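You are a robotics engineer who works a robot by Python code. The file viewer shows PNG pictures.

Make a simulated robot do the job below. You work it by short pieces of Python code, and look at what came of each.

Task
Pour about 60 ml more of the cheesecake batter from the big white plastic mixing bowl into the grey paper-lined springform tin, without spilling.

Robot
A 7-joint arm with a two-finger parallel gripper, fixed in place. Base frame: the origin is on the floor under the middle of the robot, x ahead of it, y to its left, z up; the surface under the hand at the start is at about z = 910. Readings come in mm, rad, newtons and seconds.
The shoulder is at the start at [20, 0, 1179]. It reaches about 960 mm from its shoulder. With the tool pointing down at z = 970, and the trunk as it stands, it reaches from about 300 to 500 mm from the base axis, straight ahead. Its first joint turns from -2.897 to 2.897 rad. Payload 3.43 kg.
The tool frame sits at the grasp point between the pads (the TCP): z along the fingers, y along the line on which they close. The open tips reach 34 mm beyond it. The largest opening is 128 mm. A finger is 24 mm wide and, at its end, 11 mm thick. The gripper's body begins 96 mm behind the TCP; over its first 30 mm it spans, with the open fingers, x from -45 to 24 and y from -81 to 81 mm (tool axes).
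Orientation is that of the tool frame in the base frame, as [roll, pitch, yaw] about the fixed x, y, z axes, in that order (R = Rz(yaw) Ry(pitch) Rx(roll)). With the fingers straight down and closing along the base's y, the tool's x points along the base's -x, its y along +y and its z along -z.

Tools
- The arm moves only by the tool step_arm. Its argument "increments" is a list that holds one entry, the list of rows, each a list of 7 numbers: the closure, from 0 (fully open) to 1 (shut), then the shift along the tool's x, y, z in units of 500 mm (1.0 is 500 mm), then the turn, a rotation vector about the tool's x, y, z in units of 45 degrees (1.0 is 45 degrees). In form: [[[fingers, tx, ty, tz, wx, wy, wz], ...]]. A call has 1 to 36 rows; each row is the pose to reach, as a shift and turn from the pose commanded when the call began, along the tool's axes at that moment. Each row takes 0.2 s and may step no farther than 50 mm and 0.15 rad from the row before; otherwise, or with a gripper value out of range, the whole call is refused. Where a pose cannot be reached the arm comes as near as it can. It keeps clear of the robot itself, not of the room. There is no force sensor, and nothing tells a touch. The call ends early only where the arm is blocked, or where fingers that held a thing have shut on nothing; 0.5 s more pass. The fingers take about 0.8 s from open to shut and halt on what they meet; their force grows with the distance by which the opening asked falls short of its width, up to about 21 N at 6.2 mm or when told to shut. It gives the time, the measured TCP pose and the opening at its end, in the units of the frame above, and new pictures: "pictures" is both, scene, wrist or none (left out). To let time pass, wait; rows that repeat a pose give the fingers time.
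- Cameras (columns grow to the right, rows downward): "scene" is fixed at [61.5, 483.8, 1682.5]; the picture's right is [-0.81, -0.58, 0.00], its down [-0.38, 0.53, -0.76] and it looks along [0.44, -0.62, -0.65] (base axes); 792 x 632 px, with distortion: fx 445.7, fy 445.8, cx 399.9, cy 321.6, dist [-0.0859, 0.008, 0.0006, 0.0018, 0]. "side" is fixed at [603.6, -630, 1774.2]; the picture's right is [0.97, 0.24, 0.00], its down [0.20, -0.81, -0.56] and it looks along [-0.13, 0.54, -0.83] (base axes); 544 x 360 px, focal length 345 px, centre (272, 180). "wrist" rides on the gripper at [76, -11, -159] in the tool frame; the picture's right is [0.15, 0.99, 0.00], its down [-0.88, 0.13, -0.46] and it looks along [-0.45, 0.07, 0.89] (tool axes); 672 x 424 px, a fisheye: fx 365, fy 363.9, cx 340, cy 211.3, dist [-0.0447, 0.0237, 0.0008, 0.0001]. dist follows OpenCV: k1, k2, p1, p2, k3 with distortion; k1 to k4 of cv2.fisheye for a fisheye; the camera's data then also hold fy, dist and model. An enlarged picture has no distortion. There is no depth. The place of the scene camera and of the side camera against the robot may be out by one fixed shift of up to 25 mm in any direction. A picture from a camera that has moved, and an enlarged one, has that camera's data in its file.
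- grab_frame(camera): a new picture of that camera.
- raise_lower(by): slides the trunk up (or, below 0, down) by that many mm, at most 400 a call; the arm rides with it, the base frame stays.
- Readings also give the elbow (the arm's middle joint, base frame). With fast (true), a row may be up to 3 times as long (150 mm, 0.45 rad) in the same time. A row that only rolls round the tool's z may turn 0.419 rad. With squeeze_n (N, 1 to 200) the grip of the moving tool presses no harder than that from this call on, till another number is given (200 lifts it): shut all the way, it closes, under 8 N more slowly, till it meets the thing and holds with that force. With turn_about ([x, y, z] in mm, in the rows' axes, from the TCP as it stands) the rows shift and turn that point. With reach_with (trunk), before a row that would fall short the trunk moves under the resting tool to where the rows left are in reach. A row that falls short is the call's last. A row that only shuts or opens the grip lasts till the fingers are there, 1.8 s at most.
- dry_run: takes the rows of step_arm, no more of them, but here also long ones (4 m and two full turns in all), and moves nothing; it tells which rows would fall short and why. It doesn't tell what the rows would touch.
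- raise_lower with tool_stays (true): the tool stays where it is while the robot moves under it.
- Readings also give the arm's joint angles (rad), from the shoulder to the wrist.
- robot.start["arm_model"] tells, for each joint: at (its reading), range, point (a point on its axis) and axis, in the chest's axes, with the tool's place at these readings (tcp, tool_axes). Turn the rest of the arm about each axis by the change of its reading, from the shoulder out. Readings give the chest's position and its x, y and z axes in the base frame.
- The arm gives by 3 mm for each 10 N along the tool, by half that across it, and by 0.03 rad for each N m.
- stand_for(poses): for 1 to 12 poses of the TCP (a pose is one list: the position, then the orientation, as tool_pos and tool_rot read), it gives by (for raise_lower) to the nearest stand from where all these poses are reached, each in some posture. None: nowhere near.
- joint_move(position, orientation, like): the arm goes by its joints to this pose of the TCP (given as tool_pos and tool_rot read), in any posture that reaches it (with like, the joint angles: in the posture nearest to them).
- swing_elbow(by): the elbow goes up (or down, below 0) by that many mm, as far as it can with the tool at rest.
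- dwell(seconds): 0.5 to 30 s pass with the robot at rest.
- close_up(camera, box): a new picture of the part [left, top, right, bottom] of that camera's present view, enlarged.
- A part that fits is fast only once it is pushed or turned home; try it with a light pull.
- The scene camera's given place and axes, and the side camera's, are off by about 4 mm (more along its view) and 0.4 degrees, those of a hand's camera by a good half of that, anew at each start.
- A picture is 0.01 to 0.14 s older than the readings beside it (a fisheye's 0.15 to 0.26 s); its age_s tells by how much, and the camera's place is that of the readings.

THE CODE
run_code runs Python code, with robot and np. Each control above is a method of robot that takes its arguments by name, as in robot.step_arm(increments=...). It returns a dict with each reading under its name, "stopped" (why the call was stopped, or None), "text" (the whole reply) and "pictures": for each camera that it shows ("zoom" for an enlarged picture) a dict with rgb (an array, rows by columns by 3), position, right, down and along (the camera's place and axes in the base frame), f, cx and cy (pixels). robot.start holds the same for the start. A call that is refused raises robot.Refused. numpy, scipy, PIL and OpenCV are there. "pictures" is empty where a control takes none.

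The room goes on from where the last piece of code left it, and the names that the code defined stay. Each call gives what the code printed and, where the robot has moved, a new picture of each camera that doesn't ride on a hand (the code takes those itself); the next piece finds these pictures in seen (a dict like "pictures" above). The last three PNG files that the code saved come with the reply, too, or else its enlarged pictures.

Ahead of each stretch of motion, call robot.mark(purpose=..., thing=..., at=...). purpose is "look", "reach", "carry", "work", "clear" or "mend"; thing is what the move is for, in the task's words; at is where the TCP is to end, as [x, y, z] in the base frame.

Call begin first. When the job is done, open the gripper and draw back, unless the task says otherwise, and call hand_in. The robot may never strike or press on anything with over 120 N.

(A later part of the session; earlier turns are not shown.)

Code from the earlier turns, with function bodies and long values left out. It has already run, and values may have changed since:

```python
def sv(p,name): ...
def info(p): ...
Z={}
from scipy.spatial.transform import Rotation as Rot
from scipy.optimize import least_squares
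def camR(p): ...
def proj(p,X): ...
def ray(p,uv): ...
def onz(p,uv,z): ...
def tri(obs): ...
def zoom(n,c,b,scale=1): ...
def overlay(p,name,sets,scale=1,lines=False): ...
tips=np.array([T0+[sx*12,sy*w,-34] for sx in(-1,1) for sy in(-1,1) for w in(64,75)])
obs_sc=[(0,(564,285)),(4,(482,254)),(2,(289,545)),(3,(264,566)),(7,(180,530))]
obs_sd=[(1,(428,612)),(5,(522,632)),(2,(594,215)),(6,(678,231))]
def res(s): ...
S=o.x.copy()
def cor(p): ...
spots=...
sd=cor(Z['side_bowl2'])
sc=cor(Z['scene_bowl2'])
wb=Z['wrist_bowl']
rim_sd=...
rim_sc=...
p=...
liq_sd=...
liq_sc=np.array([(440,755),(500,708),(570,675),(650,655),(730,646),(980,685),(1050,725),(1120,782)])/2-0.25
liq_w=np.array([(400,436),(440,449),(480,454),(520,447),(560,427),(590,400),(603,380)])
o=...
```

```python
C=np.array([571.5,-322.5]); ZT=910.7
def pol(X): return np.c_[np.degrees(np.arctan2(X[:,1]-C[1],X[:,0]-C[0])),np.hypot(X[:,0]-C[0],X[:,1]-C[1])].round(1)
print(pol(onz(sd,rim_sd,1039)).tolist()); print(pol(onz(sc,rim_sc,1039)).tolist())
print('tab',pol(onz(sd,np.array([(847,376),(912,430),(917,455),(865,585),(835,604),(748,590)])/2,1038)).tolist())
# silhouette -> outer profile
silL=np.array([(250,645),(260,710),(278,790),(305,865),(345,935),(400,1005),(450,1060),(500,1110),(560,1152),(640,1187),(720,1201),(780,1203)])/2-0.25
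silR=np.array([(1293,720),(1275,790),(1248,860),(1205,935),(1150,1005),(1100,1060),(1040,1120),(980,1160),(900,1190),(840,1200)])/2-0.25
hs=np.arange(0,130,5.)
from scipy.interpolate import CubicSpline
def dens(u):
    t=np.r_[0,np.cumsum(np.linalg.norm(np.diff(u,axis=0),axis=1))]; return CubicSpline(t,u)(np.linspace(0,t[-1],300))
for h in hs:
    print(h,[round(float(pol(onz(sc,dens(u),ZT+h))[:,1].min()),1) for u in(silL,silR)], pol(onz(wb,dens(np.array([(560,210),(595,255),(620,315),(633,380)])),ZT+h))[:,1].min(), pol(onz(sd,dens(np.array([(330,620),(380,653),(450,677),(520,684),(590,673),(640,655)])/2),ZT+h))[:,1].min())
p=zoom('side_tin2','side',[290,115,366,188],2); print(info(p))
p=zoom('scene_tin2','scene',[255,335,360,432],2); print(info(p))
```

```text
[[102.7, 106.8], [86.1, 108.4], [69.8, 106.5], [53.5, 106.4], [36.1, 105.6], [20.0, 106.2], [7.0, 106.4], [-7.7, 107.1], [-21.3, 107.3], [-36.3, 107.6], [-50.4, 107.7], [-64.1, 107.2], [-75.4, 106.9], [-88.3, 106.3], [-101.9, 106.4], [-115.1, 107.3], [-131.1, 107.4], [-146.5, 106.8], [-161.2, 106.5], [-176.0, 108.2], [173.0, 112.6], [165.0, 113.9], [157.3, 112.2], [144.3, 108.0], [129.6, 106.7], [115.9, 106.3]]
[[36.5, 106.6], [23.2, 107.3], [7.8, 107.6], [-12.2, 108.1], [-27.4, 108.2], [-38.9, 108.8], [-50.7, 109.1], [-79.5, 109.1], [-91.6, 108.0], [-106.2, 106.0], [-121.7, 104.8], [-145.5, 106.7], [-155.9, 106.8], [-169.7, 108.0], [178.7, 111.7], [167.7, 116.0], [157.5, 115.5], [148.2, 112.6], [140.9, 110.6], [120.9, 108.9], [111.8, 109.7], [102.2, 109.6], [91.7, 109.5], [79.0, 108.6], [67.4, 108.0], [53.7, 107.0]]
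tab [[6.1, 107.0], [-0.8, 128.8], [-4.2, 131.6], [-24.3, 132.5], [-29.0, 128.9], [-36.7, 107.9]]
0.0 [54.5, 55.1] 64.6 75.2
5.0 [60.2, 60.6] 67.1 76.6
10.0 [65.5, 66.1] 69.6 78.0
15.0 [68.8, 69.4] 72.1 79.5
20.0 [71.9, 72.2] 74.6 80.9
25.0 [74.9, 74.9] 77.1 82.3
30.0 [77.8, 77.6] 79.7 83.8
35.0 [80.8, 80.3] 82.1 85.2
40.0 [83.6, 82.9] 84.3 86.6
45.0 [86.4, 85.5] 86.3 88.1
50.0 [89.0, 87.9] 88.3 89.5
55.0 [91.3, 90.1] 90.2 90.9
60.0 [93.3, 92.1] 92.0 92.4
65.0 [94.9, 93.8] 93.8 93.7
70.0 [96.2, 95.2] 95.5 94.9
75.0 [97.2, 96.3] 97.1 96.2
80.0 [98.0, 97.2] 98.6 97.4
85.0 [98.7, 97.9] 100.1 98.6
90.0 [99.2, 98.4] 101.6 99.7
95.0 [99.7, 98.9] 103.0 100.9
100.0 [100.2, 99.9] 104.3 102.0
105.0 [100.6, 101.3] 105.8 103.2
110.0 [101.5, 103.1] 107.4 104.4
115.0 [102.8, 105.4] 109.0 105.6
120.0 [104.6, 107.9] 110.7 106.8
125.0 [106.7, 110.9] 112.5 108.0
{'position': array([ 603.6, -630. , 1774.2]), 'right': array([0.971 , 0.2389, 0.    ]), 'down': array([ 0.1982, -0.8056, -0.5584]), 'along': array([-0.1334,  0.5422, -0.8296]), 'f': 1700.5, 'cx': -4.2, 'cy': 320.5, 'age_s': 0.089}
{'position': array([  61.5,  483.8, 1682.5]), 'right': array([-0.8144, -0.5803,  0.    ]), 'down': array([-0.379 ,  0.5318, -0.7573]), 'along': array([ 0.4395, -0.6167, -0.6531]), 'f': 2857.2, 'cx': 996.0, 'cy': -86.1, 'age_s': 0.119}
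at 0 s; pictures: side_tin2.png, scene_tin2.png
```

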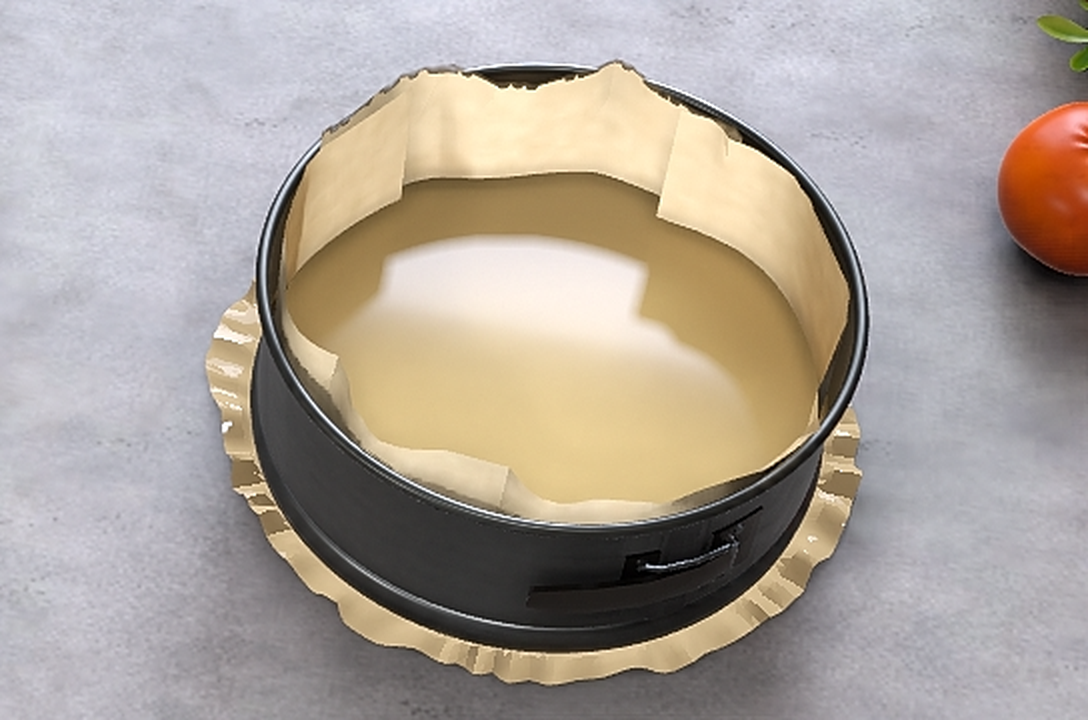

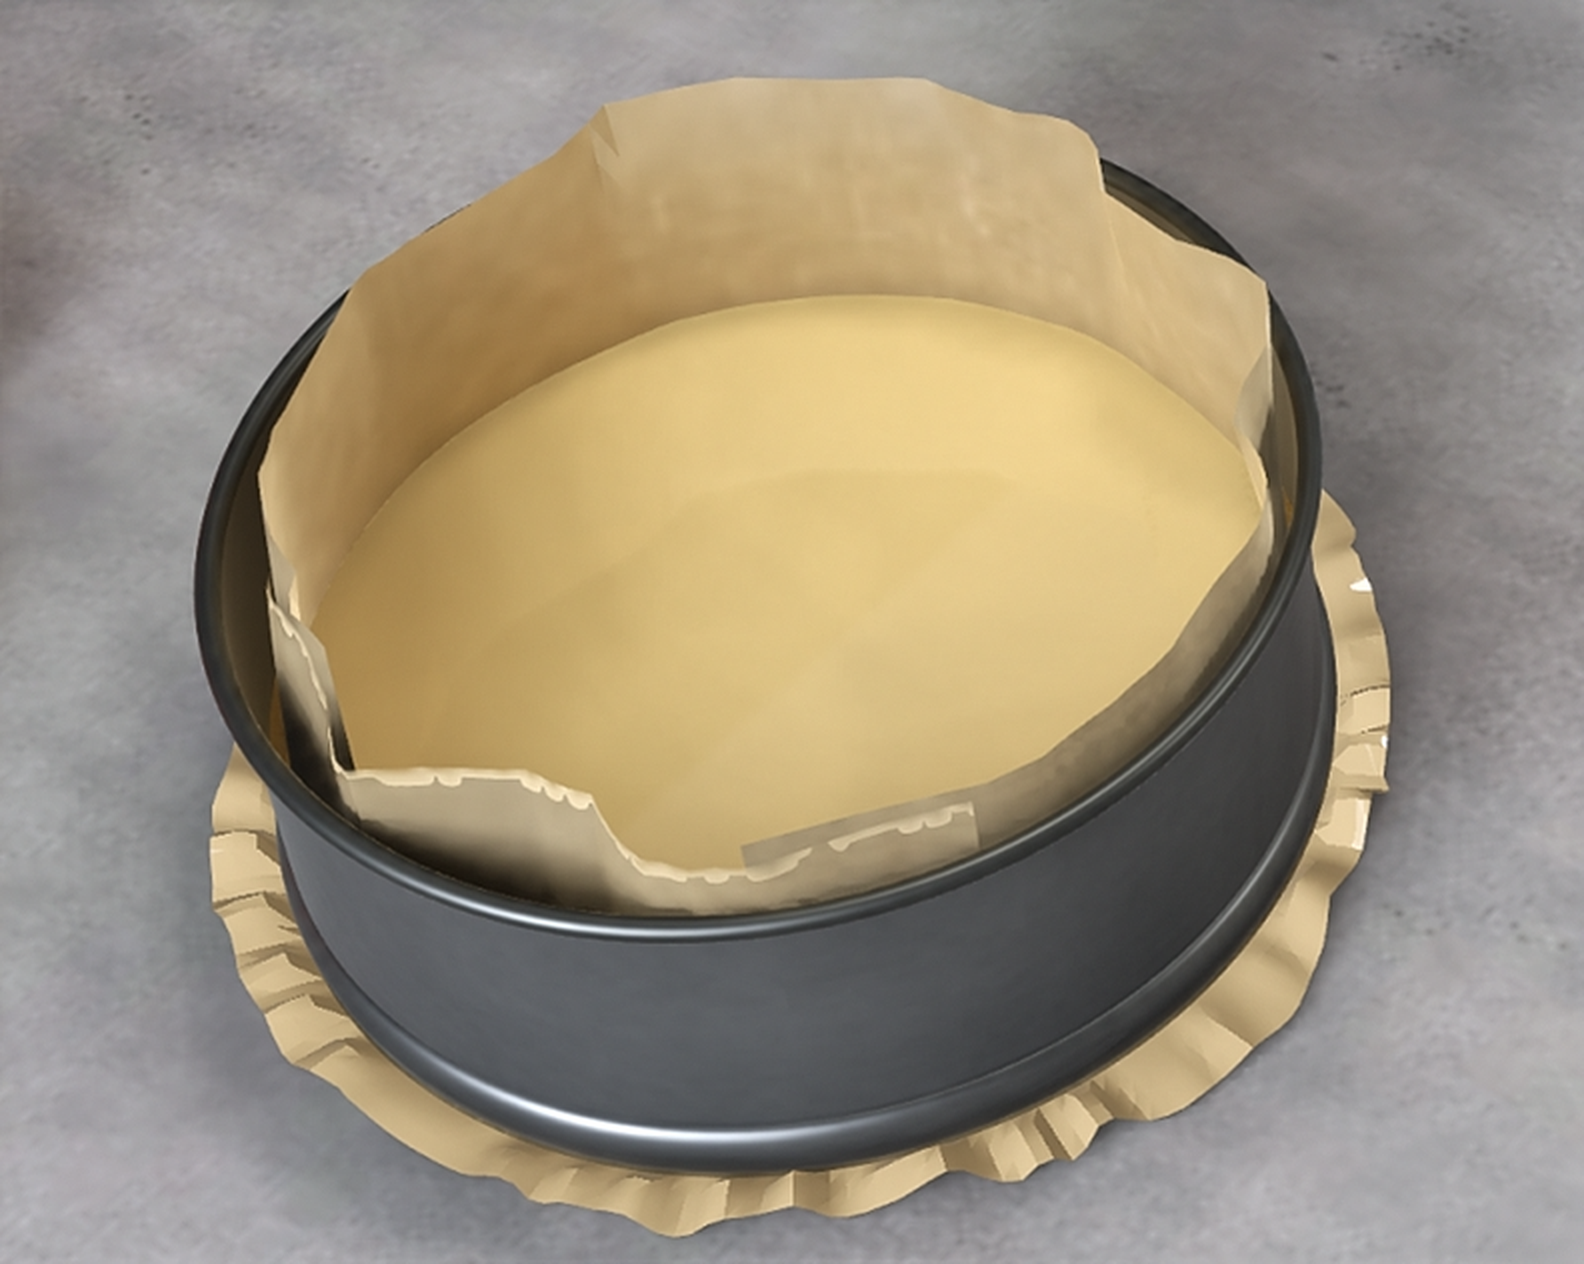

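```python
td=cor(Z['side_tin2']); tc=cor(Z['scene_tin2'])
tr_sd=np.array([(256,280),(262,232),(285,180),(318,142),(480,65),(540,62),(590,65),(680,90),(740,122),(800,172),(845,232),(869,310),(862,380),(825,443),(770,485),(700,515),(600,531),(500,522),(420,495),(340,445),(285,380),(263,330)])/2-0.25
tr_sc=np.array([(345,292),(290,355),(240,430),(207,510),(194,600),(205,690),(240,757),(1105,158),(1170,195),(1230,248),(1280,310),(1312,380),(1323,460),(1312,545),(1270,635),(1200,720),(1100,808),(1000,868),(900,908),(800,932),(680,942),(560,935),(450,908),(350,862),(290,815)])/2-0.25
for z in(974,976,978,980,982):
    out=[]
    for p,u in((td,tr_sd),(tc,tr_sc)):
        X=onz(p,u,z)
        o=least_squares(lambda c:np.hypot(X[:,0]-c[0],X[:,1]-c[1])-c[2],[570,0,100]); out.append((o.x.round(1),o.fun.std().round(2)))
    print(z,out)
print('paper pts',tri([(td,np.array((508,467))/2),(tc,np.array((1100,190))/2)]),tri([(td,np.array((337,356))/2),(tc,np.array((1240,430))/2)]),tri([(td,np.array((407,85))/2),(tc,np.array((742,846))/2)]),tri([(td,np.array((680,105))/2),(tc,np.array((350,765))/2)]))
tl_sd=np.array([(300,268),(340,233),(400,200),(405,184),(450,177),(500,178),(550,172),(600,173),(655,193),(660,218),(720,241),(770,277),(810,345)])/2
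tl_sc=np.array([(320,605),(360,530),(420,465),(500,400),(600,348),(700,313),(800,297),(900,295),(1000,310),(1100,345),(1180,402),(1235,452)])/2
CT=np.array(out[0][0][:2])
for z in(930,935,940,945,950):
    for p,u in((td,tl_sd),(tc,tl_sc)):
        X=onz(p,u,z); print(z,np.hypot(*(X[:,:2]-CT).T).round(0))
p=zoom('wrist_tin','wrist',[370,190,510,315],1)
for n,uv in [('tom1',((218,387),(383,134))),('tom2',((230,360),(397,155))),('or1',((204,335),(432,155))),('or2',((182,378),(406,122))),('white',((402,248),(352,351)))]:
    print(n,tri([(cor(robot.start['pictures']['scene']),uv[0]),(cor(robot.start['pictures']['side']),uv[1])]))
```

```text
974 [(array([612.9,  53.9,  94.2]), np.float64(0.62)), (array([615.5,  49.7,  94.5]), np.float64(0.48))]
976 [(array([612.9,  52.1,  93.9]), np.float64(0.62)), (array([614. ,  50.9,  94.3]), np.float64(0.48))]
978 [(array([612.9,  50.4,  93.7]), np.float64(0.61)), (array([612.4,  52.1,  94. ]), np.float64(0.48))]
980 [(array([612.8,  48.7,  93.5]), np.float64(0.61)), (array([610.9,  53.2,  93.7]), np.float64(0.48))]
982 [(array([612.8,  47. ,  93.2]), np.float64(0.61)), (array([609.4,  54.4,  93.5]), np.float64(0.48))]
paper pts (array([608.4, -29.4, 987.2]), [0.3, 0.3]) (array([ 5.514e+02, -4.000e-01,  9.865e+02]), [0.4, 0.4]) (array([553.9, 112.9, 987.9]), [0.8, 0.8]) (array([634.3, 132.5, 974.6]), [5.9, 5.9])
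930 [89. 89. 89. 95. 93. 90. 94. 97. 96. 86. 91. 93. 91.]
930 [92. 93. 93. 93. 93. 93. 92. 90. 89. 87. 84. 84.]
935 [87. 86. 86. 91. 89. 86. 89. 92. 91. 82. 87. 90. 89.]
935 [89. 90. 89. 89. 88. 88. 86. 85. 84. 83. 81. 82.]
940 [86. 83. 82. 87. 85. 81. 84. 88. 87. 78. 83. 86. 87.]
940 [87. 87. 85. 84. 83. 83. 81. 80. 80. 80. 79. 80.]
945 [84. 81. 79. 84. 81. 77. 80. 83. 82. 73. 79. 83. 85.]
945 [85. 84. 81. 80. 78. 77. 76. 76. 75. 76. 76. 79.]
950 [83. 79. 75. 80. 77. 73. 75. 78. 78. 69. 75. 80. 83.]
950 [83. 81. 78. 76. 73. 72. 71. 71. 71. 73. 74. 78.]
tom1 (array([777.1, 173.1, 933.7]), [0.7, 0.7])
tom2 (array([826.9,  99.5, 929.6]), [1.4, 1.4])
or1 (array([921.4,  97.5, 960.1]), [0.6, 0.6])
or2 (array([840.4, 216.4, 961.3]), [0.3, 0.3])
white (array([ 744.1, -501.3,  971.5]), [0.0, 0.0])
at 0 s; pictures: wrist_tin.png
```

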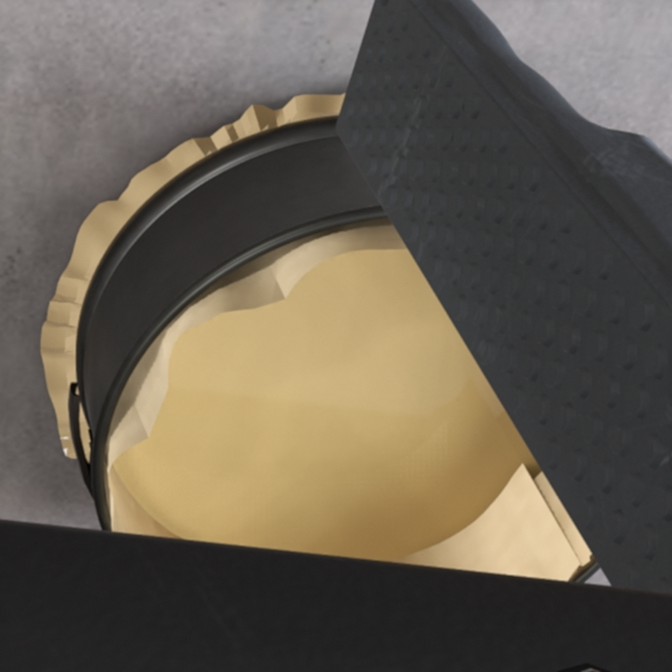

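```python
CT=np.array([613.,51.5])
AM=robot.start['arm_model']; q0=np.array(AM['at']); QR=np.array(AM['range'])
def fk(q,chest=np.array([0,0,1179.])):
    R=np.eye(3);t=np.zeros(3);pts=[]
    for i in range(7):
        a=np.array(AM['axis'][i]);a/=np.linalg.norm(a);p=np.array(AM['point'][i])
        pts.append(R@p+t+chest)
        Ri=Rot.from_rotvec(a*(q[i]-q0[i])).as_matrix(); t=R@(p-Ri@p)+t; R=R@Ri
    return R@np.array(AM['tcp'])+t+chest,R@np.array(AM['tool_axes']).T,np.array(pts)
for q4 in(0.035,0.2,0.3,0.4,0.5,0.6,0.7,0.8):
    q=q0.copy();q[3]=q4;P=fk(q)[2];print(q4,np.linalg.norm(P[5]-P[1]).round(1))
from scipy.interpolate import PchipInterpolator as PC
Rout=PC([0,10,20,30,40,50,60,70,80,90,100,120,124,128,130],[55,65,71.8,77.6,83,88,92,95.2,97.4,98.8,100,102,104,107,106])
Rin=PC([4,10,20,30,36.3,50,60,70,80,90,100,120,128,130],[54,61,68.3,74.2,77.4,84.7,89,92.2,94.4,95.8,97,99,102,104])
SP=np.radians(164.5)
def bump(a,h): # spout bulge, a = angle from the spout
    return 9*np.exp(-(a/np.radians(15))**2)*np.clip((h-85)/45,0,1)**1.5
g=np.arange(-115,116,1.5);gx,gy,gz=np.meshgrid(g,g,np.arange(4.75,130,1.5),indexing='ij')
rng=np.random.default_rng(0)
V=np.c_[gx.ravel(),gy.ravel(),gz.ravel()]+rng.uniform(-.75,.75,(gx.size,3))
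V=V[np.hypot(V[:,0],V[:,1])<Rin(V[:,2])+bump(np.arctan2(V[:,1],V[:,0]),V[:,2])]; dv=1.5**3/1000
aa=np.radians(np.arange(-180,180,0.5)); RIM=np.c_[(104+bump(aa,130))*np.cos(aa),(104+bump(aa,130))*np.sin(aa),130+0*aa]
V0=(V[:,2]<36.3).sum()*dv; print('cap',len(V)*dv,'V0',V0)
def upv(th,psi): th,psi=np.radians([th,psi]); return np.array([-np.sin(th)*np.cos(psi),-np.sin(th)*np.sin(psi),np.cos(th)])
for psi in(0,15,25,40):
    o=[]
    for th in(50,54,56,58,60,62,64,66,68):
        u=upv(th,psi);l=RIM@u;o.append((th,round((V@u<l.min()).sum()*dv)))
    print(psi,np.degrees(aa[l.argmin()]),o)
def grasp(phi,sig,lean=9.,depth=64.):
    # phi: azimuth where the finger's middle crosses the rim
    ph,sg,ln=np.radians([phi,sig,lean]); r=np.array([np.cos(ph),np.sin(ph),0])
    top=np.r_[C,ZT+128]+r*102.5
    ph2=ph-np.tan(sg)*depth/2/100; r=np.array([np.cos(ph2),np.sin(ph2),0]); t=np.array([-np.sin(ph2),np.cos(ph2),0])
    y=r*np.cos(ln)-np.array([0,0,1])*np.sin(ln); d=-r*np.sin(ln)-np.array([0,0,1])*np.cos(ln)
    z=d*np.cos(sg)-t*np.sin(sg); x=np.cross(y,z)
    return top+z*(depth/np.cos(sg)-34),np.c_[x,y,z]
RB0=Rot.from_euler('z',SP).as_matrix(); PB0=np.r_[C,ZT]
Vs=V[::20]
def load(th,psi,P,R,mb=0.25):
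    u=upv(th,psi); s=Vs@u; L=Vs[s<np.quantile(s,V0/(len(V)*dv))].mean(0); ml=V0*1.05e-3
    com=(L*ml+np.array([-5,0,55])*mb)/(ml+mb)
    return R.T@np.cross(RB0@com+PB0-P,RB0@(-u)*9.81*(ml+mb))/1000
for phi,sig in[(18,15),(18,20),(18,25),(25,10),(25,15),(25,20),(35,5),(35,10),(35,15),(45,0),(45,5),(55,0)]:
    P,R=grasp(phi,sig); w=P-251*R[:,2]
    print(phi,sig,P.round(0),w.round(0),np.linalg.norm(w-[20,0,1179]).round(0),[load(th,ps,P,R).round(2).tolist() for th,ps in((0,0),(62,0),(62,15))])
```

```text
0.035 711.1
0.2 713.6
0.3 712.7
0.4 710.1
0.5 705.7
0.6 699.5
0.7 691.6
0.8 682.0
cap 3027.412125 V0 469.162125
0 0.0 [(50, 319), (54, 212), (56, 166), (58, 126), (60, 91), (62, 61), (64, 36), (66, 17), (68, 5)]
15 5.0 [(50, 354), (54, 243), (56, 196), (58, 153), (60, 116), (62, 83), (64, 55), (66, 32), (68, 15)]
25 10.0 [(50, 416), (54, 299), (56, 249), (58, 203), (60, 161), (62, 124), (64, 92), (66, 63), (68, 40)]
40 40.0 [(50, 445), (54, 326), (56, 274), (58, 227), (60, 184), (62, 145), (64, 111), (66, 81), (68, 55)]
18 15 [ 666. -300. 1008.] [ 688. -228. 1247.] 710.0 [[-0.67, 0.01, 0.18], [-0.16, 0.1, 0.34], [-0.18, 0.05, 0.2]]
18 20 [ 666. -303. 1007.] [ 686. -212. 1240.] 701.0 [[-0.65, 0.01, 0.24], [-0.13, 0.09, 0.34], [-0.18, 0.04, 0.2]]
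18 25 [ 666. -307. 1006.] [ 684. -196. 1231.] 694.0 [[-0.62, 0.0, 0.29], [-0.11, 0.08, 0.33], [-0.17, 0.03, 0.19]]
25 10 [ 662. -286. 1009.] [ 682. -231. 1253.] 705.0 [[-0.69, 0.01, 0.12], [-0.18, 0.13, 0.4], [-0.19, 0.08, 0.27]]
25 15 [ 663. -289. 1008.] [ 676. -215. 1247.] 694.0 [[-0.67, 0.01, 0.18], [-0.15, 0.12, 0.4], [-0.17, 0.07, 0.27]]
25 20 [ 663. -292. 1007.] [ 671. -199. 1240.] 684.0 [[-0.65, 0.01, 0.24], [-0.12, 0.11, 0.4], [-0.15, 0.07, 0.26]]
35 5 [ 653. -269. 1009.] [ 674. -229. 1256.] 697.0 [[-0.7, 0.01, 0.06], [-0.22, 0.16, 0.48], [-0.21, 0.12, 0.36]]
35 10 [ 654. -271. 1009.] [ 664. -213. 1253.] 683.0 [[-0.69, 0.01, 0.12], [-0.18, 0.15, 0.48], [-0.18, 0.11, 0.36]]
35 15 [ 655. -273. 1008.] [ 656. -198. 1247.] 669.0 [[-0.68, 0.01, 0.18], [-0.14, 0.15, 0.48], [-0.15, 0.11, 0.36]]
45 0 [ 641. -253. 1009.] [ 668. -226. 1257.] 691.0 [[-0.71, 0.01, -0.0], [-0.28, 0.18, 0.53], [-0.26, 0.15, 0.43]]
45 5 [ 642. -255. 1009.] [ 656. -212. 1256.] 675.0 [[-0.7, 0.01, 0.06], [-0.23, 0.18, 0.54], [-0.22, 0.15, 0.44]]
55 0 [ 628. -242. 1009.] [ 650. -210. 1257.] 669.0 [[-0.71, 0.01, -0.0], [-0.3, 0.2, 0.57], [-0.27, 0.17, 0.5]]
at 0 s; pictures: none, as the robot has not moved
```

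```python
def bump(a,h): return 8*np.exp(-(a/np.radians(17))**2)*np.clip((h-85)/45,0,1)**1.5
V=np.c_[gx.ravel(),gy.ravel(),gz.ravel()]+rng.uniform(-.75,.75,(gx.size,3))
V=V[np.hypot(V[:,0],V[:,1])<Rin(V[:,2])+bump(np.arctan2(V[:,1],V[:,0]),V[:,2])]; Vs=V[::20]
RIM=np.c_[(104+bump(aa,130))*np.cos(aa),(104+bump(aa,130))*np.sin(aa),130+0*aa]
for psi in(0,15,25,40):
    o=[]
    for th in(42,44,46,48,50,52):
        u=upv(th,psi);l=RIM@u;o.append((th,round((V@u<l.min()).sum()*dv)))
    print(psi,np.degrees(aa[l.argmin()]),o)
A_,H_=np.meshgrid(np.radians(np.arange(-20,75,0.4)),np.arange(35,130,0.7))
SO=np.c_[(Rout(H_)*np.cos(A_)).ravel(),(Rout(H_)*np.sin(A_)).ravel(),H_.ravel()]+PB0
SI=np.c_[(Rin(H_)*np.cos(A_)).ravel(),(Rin(H_)*np.sin(A_)).ravel(),H_.ravel()]+PB0
def gapmap(P,R):
    o=(SO-P)@R;i=(SI-P)@R
    o=o[(abs(o[:,0])<11.5)&(o[:,2]<33)];i=i[(abs(i[:,0])<11.5)&(i[:,2]<33)]
    al=np.radians(np.arange(-25,25.1,1));G=np.zeros((len(al),len(al)))
    for m,a in enumerate(al):
        for n,b in enumerate(al):
            G[m,n]=(o[:,1]-np.tan(a)*o[:,2]+np.tan(b)*o[:,0]).max()-(i[:,1]-np.tan(a)*i[:,2]+np.tan(b)*i[:,0]).min()
    return al,G
for phi,sig,dep in[(20,22,66),(25,15,58),(25,15,66),(25,15,74),(35,8,66),(45,0,66)]:
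    P,R=grasp(phi,sig,depth=dep);al,G=gapmap(P,R);out=[]
    for k,th,ps in((0,0,0),(1,0,0),(1.4,0,0),(1,47,0),(1.4,47,0),(1,47,15),(1.4,47,15)):
        tq=k*load(th,ps,P,R);E=21*G/1000-tq[0]*al[:,None]-tq[2]*al[None,:];m,n=np.unravel_index(E.argmin(),E.shape)
        out.append((k,th,ps,'rot',round(np.degrees(al[m])),round(np.degrees(al[n])),'gap',round(float(G[m,n]),1),tq.round(2).tolist()))
    print(phi,sig,dep);[print('   ',o) for o in out]
def rpy(R): return Rot.from_matrix(R).as_euler('xyz')
for phi,sig in[(20,20),(22,18),(25,15)]:
    P,R=grasp(phi,sig,depth=68)
    print(robot.stand_for(poses=[list(P)+list(rpy(R)),list(P-90*R[:,2])+list(rpy(R)),list(P+[0,0,60])+list(rpy(R))])['text'])
```

```text
0 0.0 [(42, 623), (44, 540), (46, 464), (48, 395), (50, 332), (52, 275)]
15 6.000000000000001 [(42, 659), (44, 575), (46, 498), (48, 428), (50, 363), (52, 305)]
25 13.0 [(42, 717), (44, 632), (46, 553), (48, 481), (50, 415), (52, 354)]
40 39.5 [(42, 749), (44, 664), (46, 585), (48, 512), (50, 444), (52, 382)]
20 22 66
    (0, 0, 0, 'rot', -1, 4, 'gap', 7.9, [-0.0, 0.0, 0.0])
    (1, 0, 0, 'rot', -2, 8, 'gap', 9.0, [-0.64, 0.0, 0.26])
    (1.4, 0, 0, 'rot', -3, 8, 'gap', 9.7, [-0.9, 0.01, 0.36])
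    (1, 47, 0, 'rot', -2, 8, 'gap', 9.0, [-0.29, 0.07, 0.37])
    (1.4, 47, 0, 'rot', -2, 14, 'gap', 11.4, [-0.41, 0.1, 0.51])
    (1, 47, 15, 'rot', -1, 5, 'gap', 8.0, [-0.33, 0.04, 0.25])
    (1.4, 47, 15, 'rot', -2, 8, 'gap', 9.0, [-0.46, 0.05, 0.35])
25 15 58
    (0, 0, 0, 'rot', -1, 4, 'gap', 7.1, [-0.0, 0.0, 0.0])
    (1, 0, 0, 'rot', -2, 4, 'gap', 7.5, [-0.68, 0.02, 0.18])
    (1.4, 0, 0, 'rot', -2, 4, 'gap', 7.5, [-0.96, 0.02, 0.25])
    (1, 47, 0, 'rot', -1, 5, 'gap', 7.3, [-0.29, 0.13, 0.39])
    (1.4, 47, 0, 'rot', -1, 19, 'gap', 13.1, [-0.41, 0.18, 0.54])
    (1, 47, 15, 'rot', -1, 5, 'gap', 7.3, [-0.31, 0.09, 0.27])
    (1.4, 47, 15, 'rot', -1, 5, 'gap', 7.3, [-0.43, 0.12, 0.38])
25 15 66
    (0, 0, 0, 'rot', -1, 4, 'gap', 7.1, [-0.0, 0.0, 0.0])
    (1, 0, 0, 'rot', -1, 5, 'gap', 7.2, [-0.67, 0.01, 0.18])
    (1.4, 0, 0, 'rot', -3, 5, 'gap', 8.5, [-0.94, 0.01, 0.25])
    (1, 47, 0, 'rot', -1, 5, 'gap', 7.2, [-0.32, 0.1, 0.38])
    (1.4, 47, 0, 'rot', -1, 19, 'gap', 13.0, [-0.45, 0.14, 0.54])
    (1, 47, 15, 'rot', -1, 5, 'gap', 7.2, [-0.34, 0.06, 0.27])
    (1.4, 47, 15, 'rot', -1, 5, 'gap', 7.2, [-0.47, 0.09, 0.38])
25 15 74
    (0, 0, 0, 'rot', -2, 4, 'gap', 7.8, [-0.0, 0.0, 0.0])
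    (1, 0, 0, 'rot', -2, 4, 'gap', 7.8, [-0.66, 0.0, 0.18])
    (1.4, 0, 0, 'rot', -3, 6, 'gap', 8.8, [-0.93, 0.0, 0.25])
    (1, 47, 0, 'rot', -2, 4, 'gap', 7.8, [-0.35, 0.07, 0.38])
    (1.4, 47, 0, 'rot', -2, 21, 'gap', 14.7, [-0.49, 0.09, 0.54])
    (1, 47, 15, 'rot', -2, 4, 'gap', 7.8, [-0.37, 0.04, 0.27])
    (1.4, 47, 15, 'rot', -3, 6, 'gap', 8.8, [-0.52, 0.06, 0.38])
35 8 66
    (0, 0, 0, 'rot', -2, 2, 'gap', 7.0, [-0.0, 0.0, 0.0])
    (1, 0, 0, 'rot', -2, 2, 'gap', 7.0, [-0.69, 0.01, 0.1])
    (1.4, 0, 0, 'rot', -4, 3, 'gap', 8.7, [-0.97, 0.02, 0.13])
    (1, 47, 0, 'rot', -2, 4, 'gap', 7.5, [-0.37, 0.13, 0.43])
    (1.4, 47, 0, 'rot', -1, 25, 'gap', 16.0, [-0.51, 0.18, 0.6])
    (1, 47, 15, 'rot', -2, 3, 'gap', 7.2, [-0.36, 0.1, 0.33])
    (1.4, 47, 15, 'rot', -2, 5, 'gap', 7.9, [-0.51, 0.14, 0.46])
45 0 66
    (0, 0, 0, 'rot', -2, 0, 'gap', 7.0, [-0.0, 0.0, -0.0])
    (1, 0, 0, 'rot', -3, 0, 'gap', 7.5, [-0.71, 0.01, -0.0])
    (1.4, 0, 0, 'rot', -4, 0, 'gap', 8.3, [-0.99, 0.02, -0.0])
    (1, 47, 0, 'rot', -2, 5, 'gap', 8.4, [-0.44, 0.15, 0.43])
    (1.4, 47, 0, 'rot', -2, 25, 'gap', 16.8, [-0.61, 0.21, 0.61])
    (1, 47, 15, 'rot', -2, 3, 'gap', 7.7, [-0.42, 0.13, 0.36])
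    (1.4, 47, 15, 'rot', -2, 15, 'gap', 12.4, [-0.59, 0.18, 0.5])
by: None
by: None
by: None
at 0 s; pictures: scene, side
```

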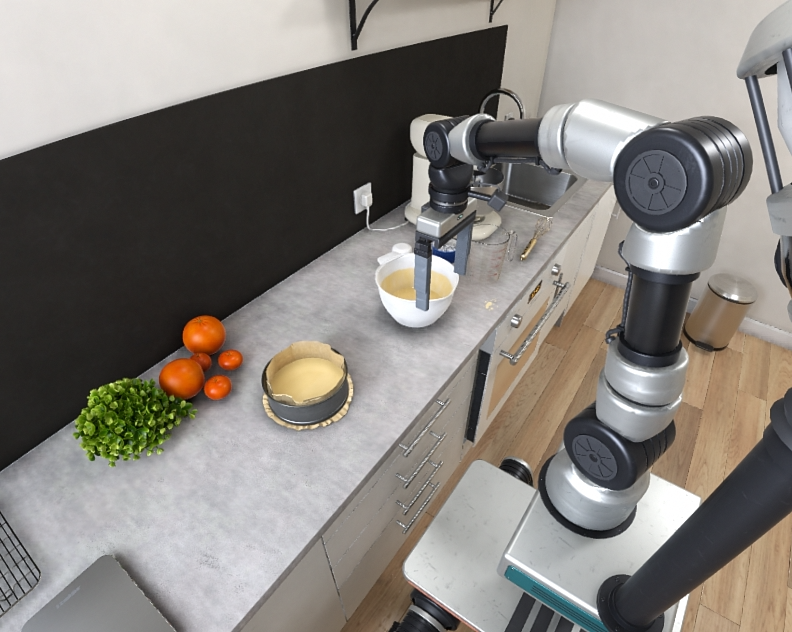

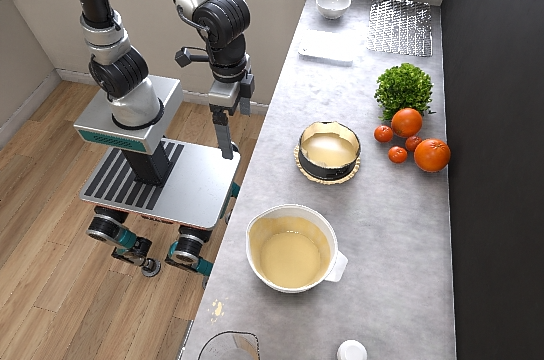

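```python
cmdP=np.array(robot.start['tool_pos'],float); cmdR=Rot.from_euler('xyz',robot.start['tool_rot']).as_matrix()
def row(P,R,f,P0=None,R0=None):
    P0=cmdP if P0 is None else P0; R0=cmdR if R0 is None else R0
    return [float(f)]+[float(v) for v in R0.T@(P-P0)/500]+[float(v) for v in Rot.from_matrix(R0.T@R).as_rotvec()/(np.pi/4)]
for phi,sig in[(22,18),(25,15),(25,20),(25,25),(30,15),(35,10),(35,20),(45,5),(55,0),(70,0)]:
    P,R=grasp(phi,sig,depth=68); w=P-251*R[:,2]
    r=robot.dry_run(increments=[[row(P-80*R[:,2],R,0),row(P,R,0)]])
    print(phi,sig,np.linalg.norm(w-[20,0,1179]).round(0),r['text'],'|',robot.stand_for(poses=[[float(v) for v in list(P)+list(rpy(R))]])['text'])
```

```text
22 18 695.0 every row is in reach | by: None
25 15 694.0 every row is in reach | by: None
25 20 684.0 every row is in reach | by: None
25 25 676.0 every row is in reach | by: 0.0
30 15 682.0 every row is in reach | by: None
35 10 682.0 every row is in reach | by: None
35 20 658.0 every row is in reach | by: 0.0
45 5 674.0 every row is in reach | by: 0.0
55 0 668.0 every row is in reach | by: 0.0
70 0 633.0 every row is in reach | by: 0.0
at 0 s; pictures: scene, side
```

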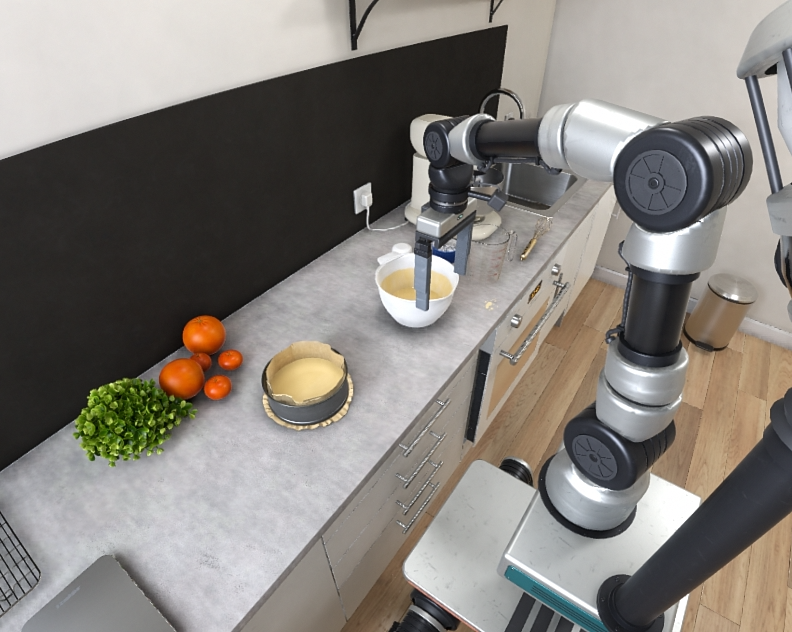

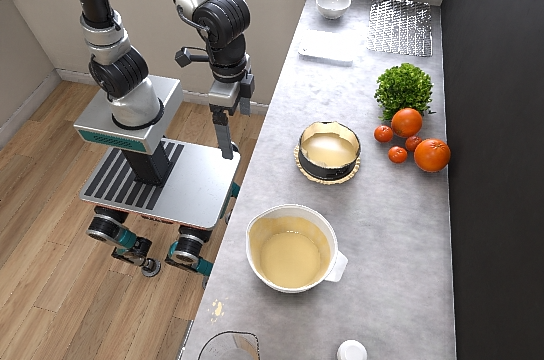

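```python
from scipy.ndimage import map_coordinates, gaussian_filter1d, gaussian_filter
BOX_SC=[255,335,360,432]; BOX_SD=[296,118,364,168]
def dens2(u,n):
    t=np.r_[0,np.cumsum(np.linalg.norm(np.diff(u,axis=0),axis=1))]; return PC(t,u)(np.linspace(0,t[-1],n))
dz=np.arange(-5,9,0.05)
def strips(p,X):
    pts=(X[:,None,:]+dz[None,:,None]*np.array([0,0,1.])).reshape(-1,3); uv=proj(cor(p),pts)
    im=np.asarray(p['rgb'],float)
    return np.stack([map_coordinates(im[...,c],[uv[:,1],uv[:,0]],order=1).reshape(len(X),len(dz)) for c in range(3)],-1)
def edge(p,X,sm=3):
    s=np.log(strips(p,X)+5); gr=gaussian_filter(s,(sm,7,0),order=(0,1,0)); return np.linalg.norm(gr,axis=2)
G={}
for n,cam,box,X in[('sc','scene',BOX_SC,onz(tc,dens2(tl_sc[2:],160),940)),('sd','side',BOX_SD,np.vstack([onz(td,dens2(tl_sd[0:3],30)[3:-4],940),onz(td,dens2(tl_sd[3:9],70)[3:-3],940),onz(td,dens2(tl_sd[9:12],36)[4:],940)]))]:
    p=robot.close_up(camera=cam,box=box)['pictures']['zoom']
    e=edge(p,X,1.0); e[:,dz>3]=0; e[:,dz<-3]=0; z=dz[e.argmax(1)]
    X=onz(cor(p),proj(cor(p),X+z[:,None]*[0,0,1]),940)
    G[n]=dict(cam=cam,box=box,X=X,p0=p); overlay(cor(p),'g_'+n+'.png',[(X[::3],'red')],2)
def gauge(n,p=None):
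    g=G[n]
    if p is None: p=robot.close_up(camera=g['cam'],box=g['box'])['pictures']['zoom']
    e=edge(p,g['X']); e[:,dz<-1]=0; e[:,dz>7]=0; z=dz[e.argmax(1)]; g['last']=p; g['z']=z
    m=np.median(z); ok=abs(z-m)<0.5
    return round(float(z[ok].mean()),2),round(float(ok.mean()),2)
for i in range(3): print(gauge('sc'),gauge('sd'))
X=onz(tc,np.array([(1291,500),(1283,500),(272,715),(280,700)])/2,940); print(np.hypot(*(X[:,:2]-CT).T))
p=zoom('gap','scene',[335,360,360,385],1)
```

```text
(0.0, 1.0) (0.0, 1.0)
(-0.0, 1.0) (0.0, 1.0)
(-0.0, 1.0) (0.0, 1.0)
[89.37467093 88.05531966 88.28033371 87.11135815]
at 0 s; pictures: g_sc.png, g_sd.png, gap.png
```

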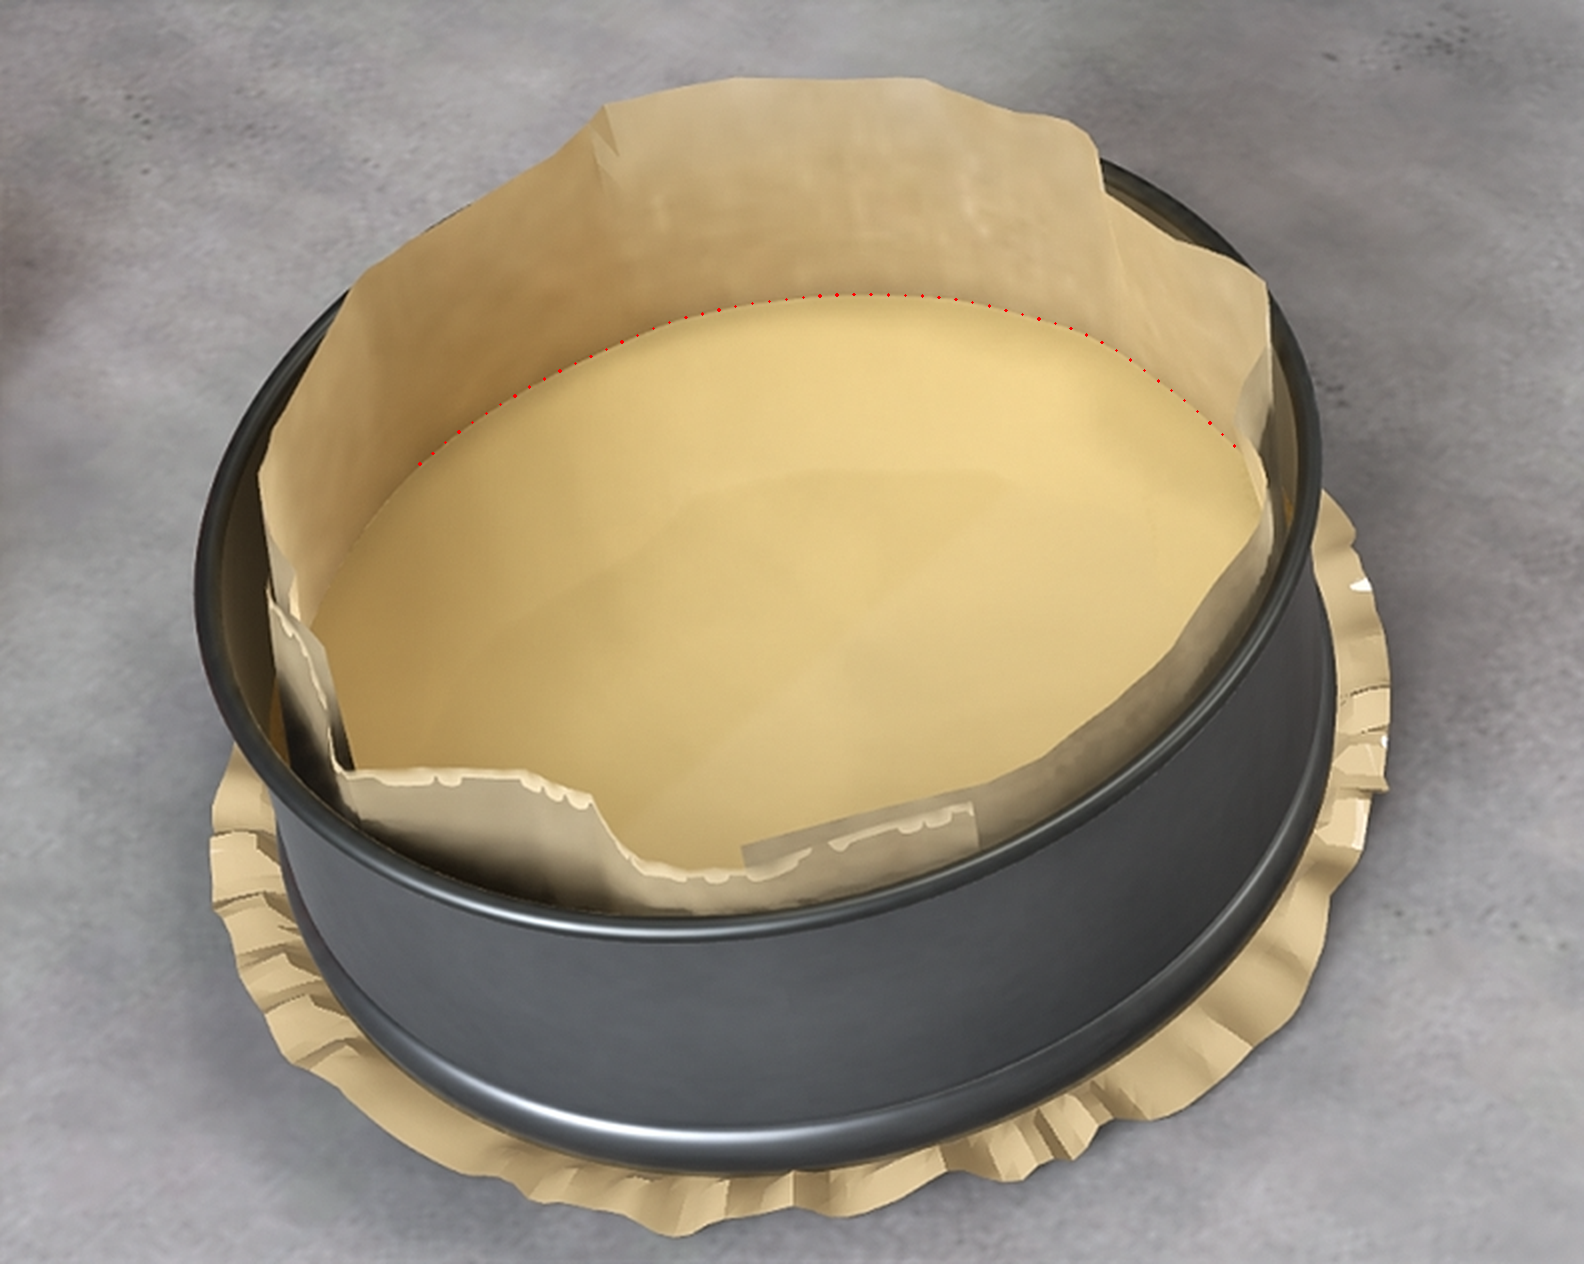

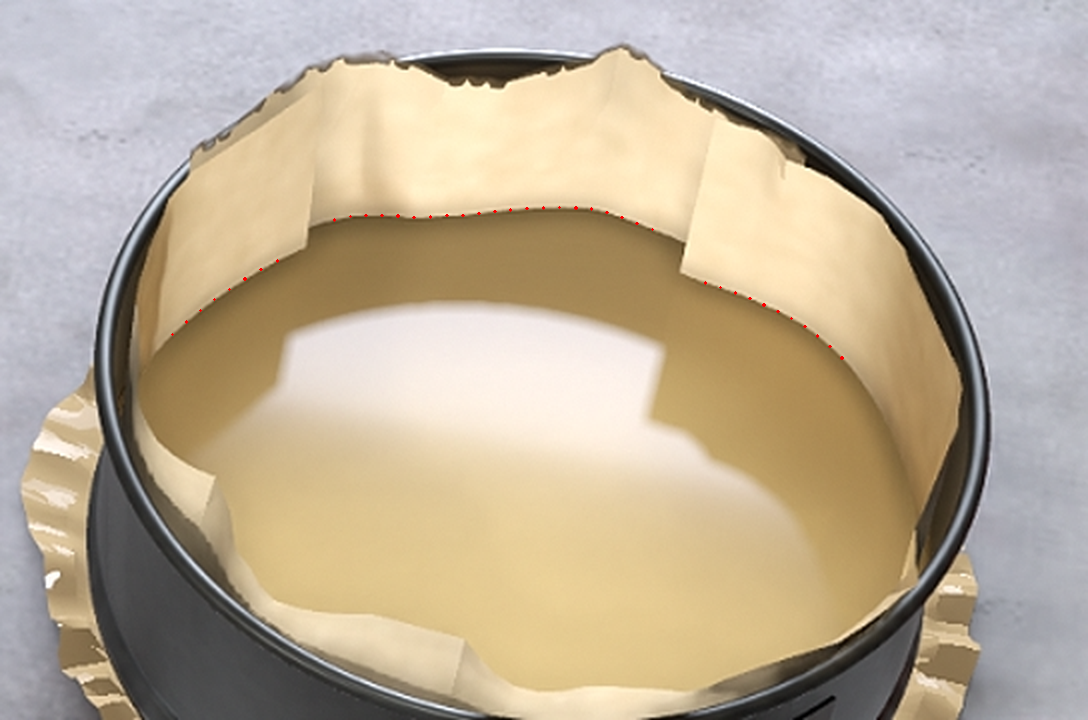

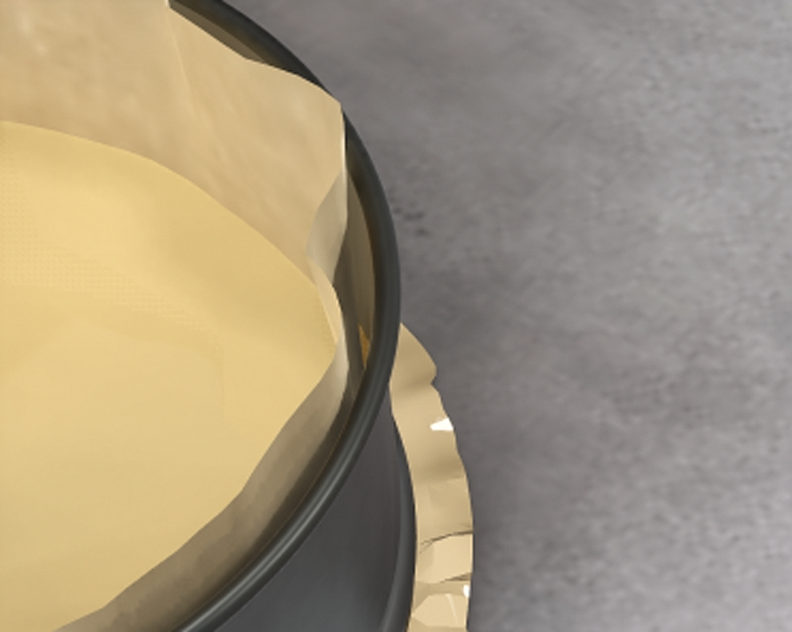

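```python
from scipy.spatial.transform import Slerp
cmdF=0.
def ease(n):
    t=np.arange(1,n+1)/n; return 0.5-0.5*np.cos(np.pi*t)
def slerp(R0,R1,s): return R0@Rot.from_rotvec(s*Rot.from_matrix(R0.T@R1).as_rotvec()).as_matrix()
def go(path,dry=False,**kw):
    global cmdP,cmdR,cmdF,last
    rows=[row(*p) for p in path]
    if dry: return robot.dry_run(increments=[rows])['text']
    r=robot.step_arm(increments=[rows],**kw); last=r
    cmdP,cmdR,cmdF=path[-1]
    Rm=Rot.from_euler('xyz',r['tool_rot']).as_matrix()
    print('t',r['t'],'stop',r['stopped'],'pos',r['tool_pos'],'err',(np.array(r['tool_pos'])-cmdP).round(1),np.degrees(Rot.from_matrix(Rm@cmdR.T).as_rotvec()).round(2),'gap',r['finger_gap'])
    return r
PG,RG=grasp(25,19,lean=9.5,depth=61); RG=RG@Rot.from_euler('z',4,degrees=True).as_matrix()
PRE=PG-90*RG[:,2]; print(PG,PRE,RG)
def bez(pts,s):
    pts=[np.array(p,float) for p in pts]
    while len(pts)>1: pts=[a+(b-a)*s for a,b in zip(pts,pts[1:])]
    return pts[0]
path=[(bez([cmdP,PRE-75*RG[:,2]+[-50,0,0],PRE],s),slerp(cmdR,RG,s),0.64*s) for s in ease(16)]
print(go(path+[(PG,RG,0.64)],dry=True))
robot.mark(purpose='reach',thing='big white plastic mixing bowl',at=[float(v) for v in PG])
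r=go(path,pictures='wrist'); print(r['text'])
th=np.radians(np.arange(0,360,3)); ring=np.c_[C[0]+107*np.cos(th),C[1]+107*np.sin(th),1039+0*th]
W1=r['pictures']['wrist']
axis=np.array([PG+RG[:,2]*k for k in range(-60,35,5)])
overlay(W1,'w1.png',[(ring,'red'),(axis,'blue')],2)
p=zoom('a','scene',[330,190,470,335]); overlay(cor(p),'a.png',[(ring,'red'),(axis,'blue')])
p=zoom('b','side',[235,150,400,300]); overlay(cor(p),'b.png',[(ring,'red'),(axis,'blue')],2)
```

```text
[ 663.12510151 -290.12501958 1010.24332445] [ 666.87508409 -257.84877199 1094.17294659] [[-0.29244315  0.95537475 -0.04166647]
 [ 0.89686293  0.2588919  -0.35862497]
 [-0.33183413 -0.14224653 -0.93255136]]
every row is in reach
t 3.6 stop None pos [667.2, -257.9, 1093.6] err [ 0.3 -0.1 -0.6] [-0.01 -0.1  -0.14] gap 46.0
t: 3.6
tool_pos: [667.2, -257.9, 1093.6]
tool_rot: [-2.992, 0.339, 1.883]
finger_gap: 46.0
joint angles: [0.141, 1.035, -0.33, 0.675, -0.08, 1.381, 0.991]
elbow: [342.5, -57.8, 1334.6]
joints allow a turn about the tool's z of: [2.094, -4.189]
trunk travel left (down, up): [-243.0, 81.0]
chest position: [-1.2, -0.5, 1180.2]
chest axes: [[1.0, 0.0, 0.0], [0.0, 1.0, 0.0], [0.0, 0.0, 1.0]]
at 4 s; pictures: scene, side, w1.png, a.png, b.png
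```

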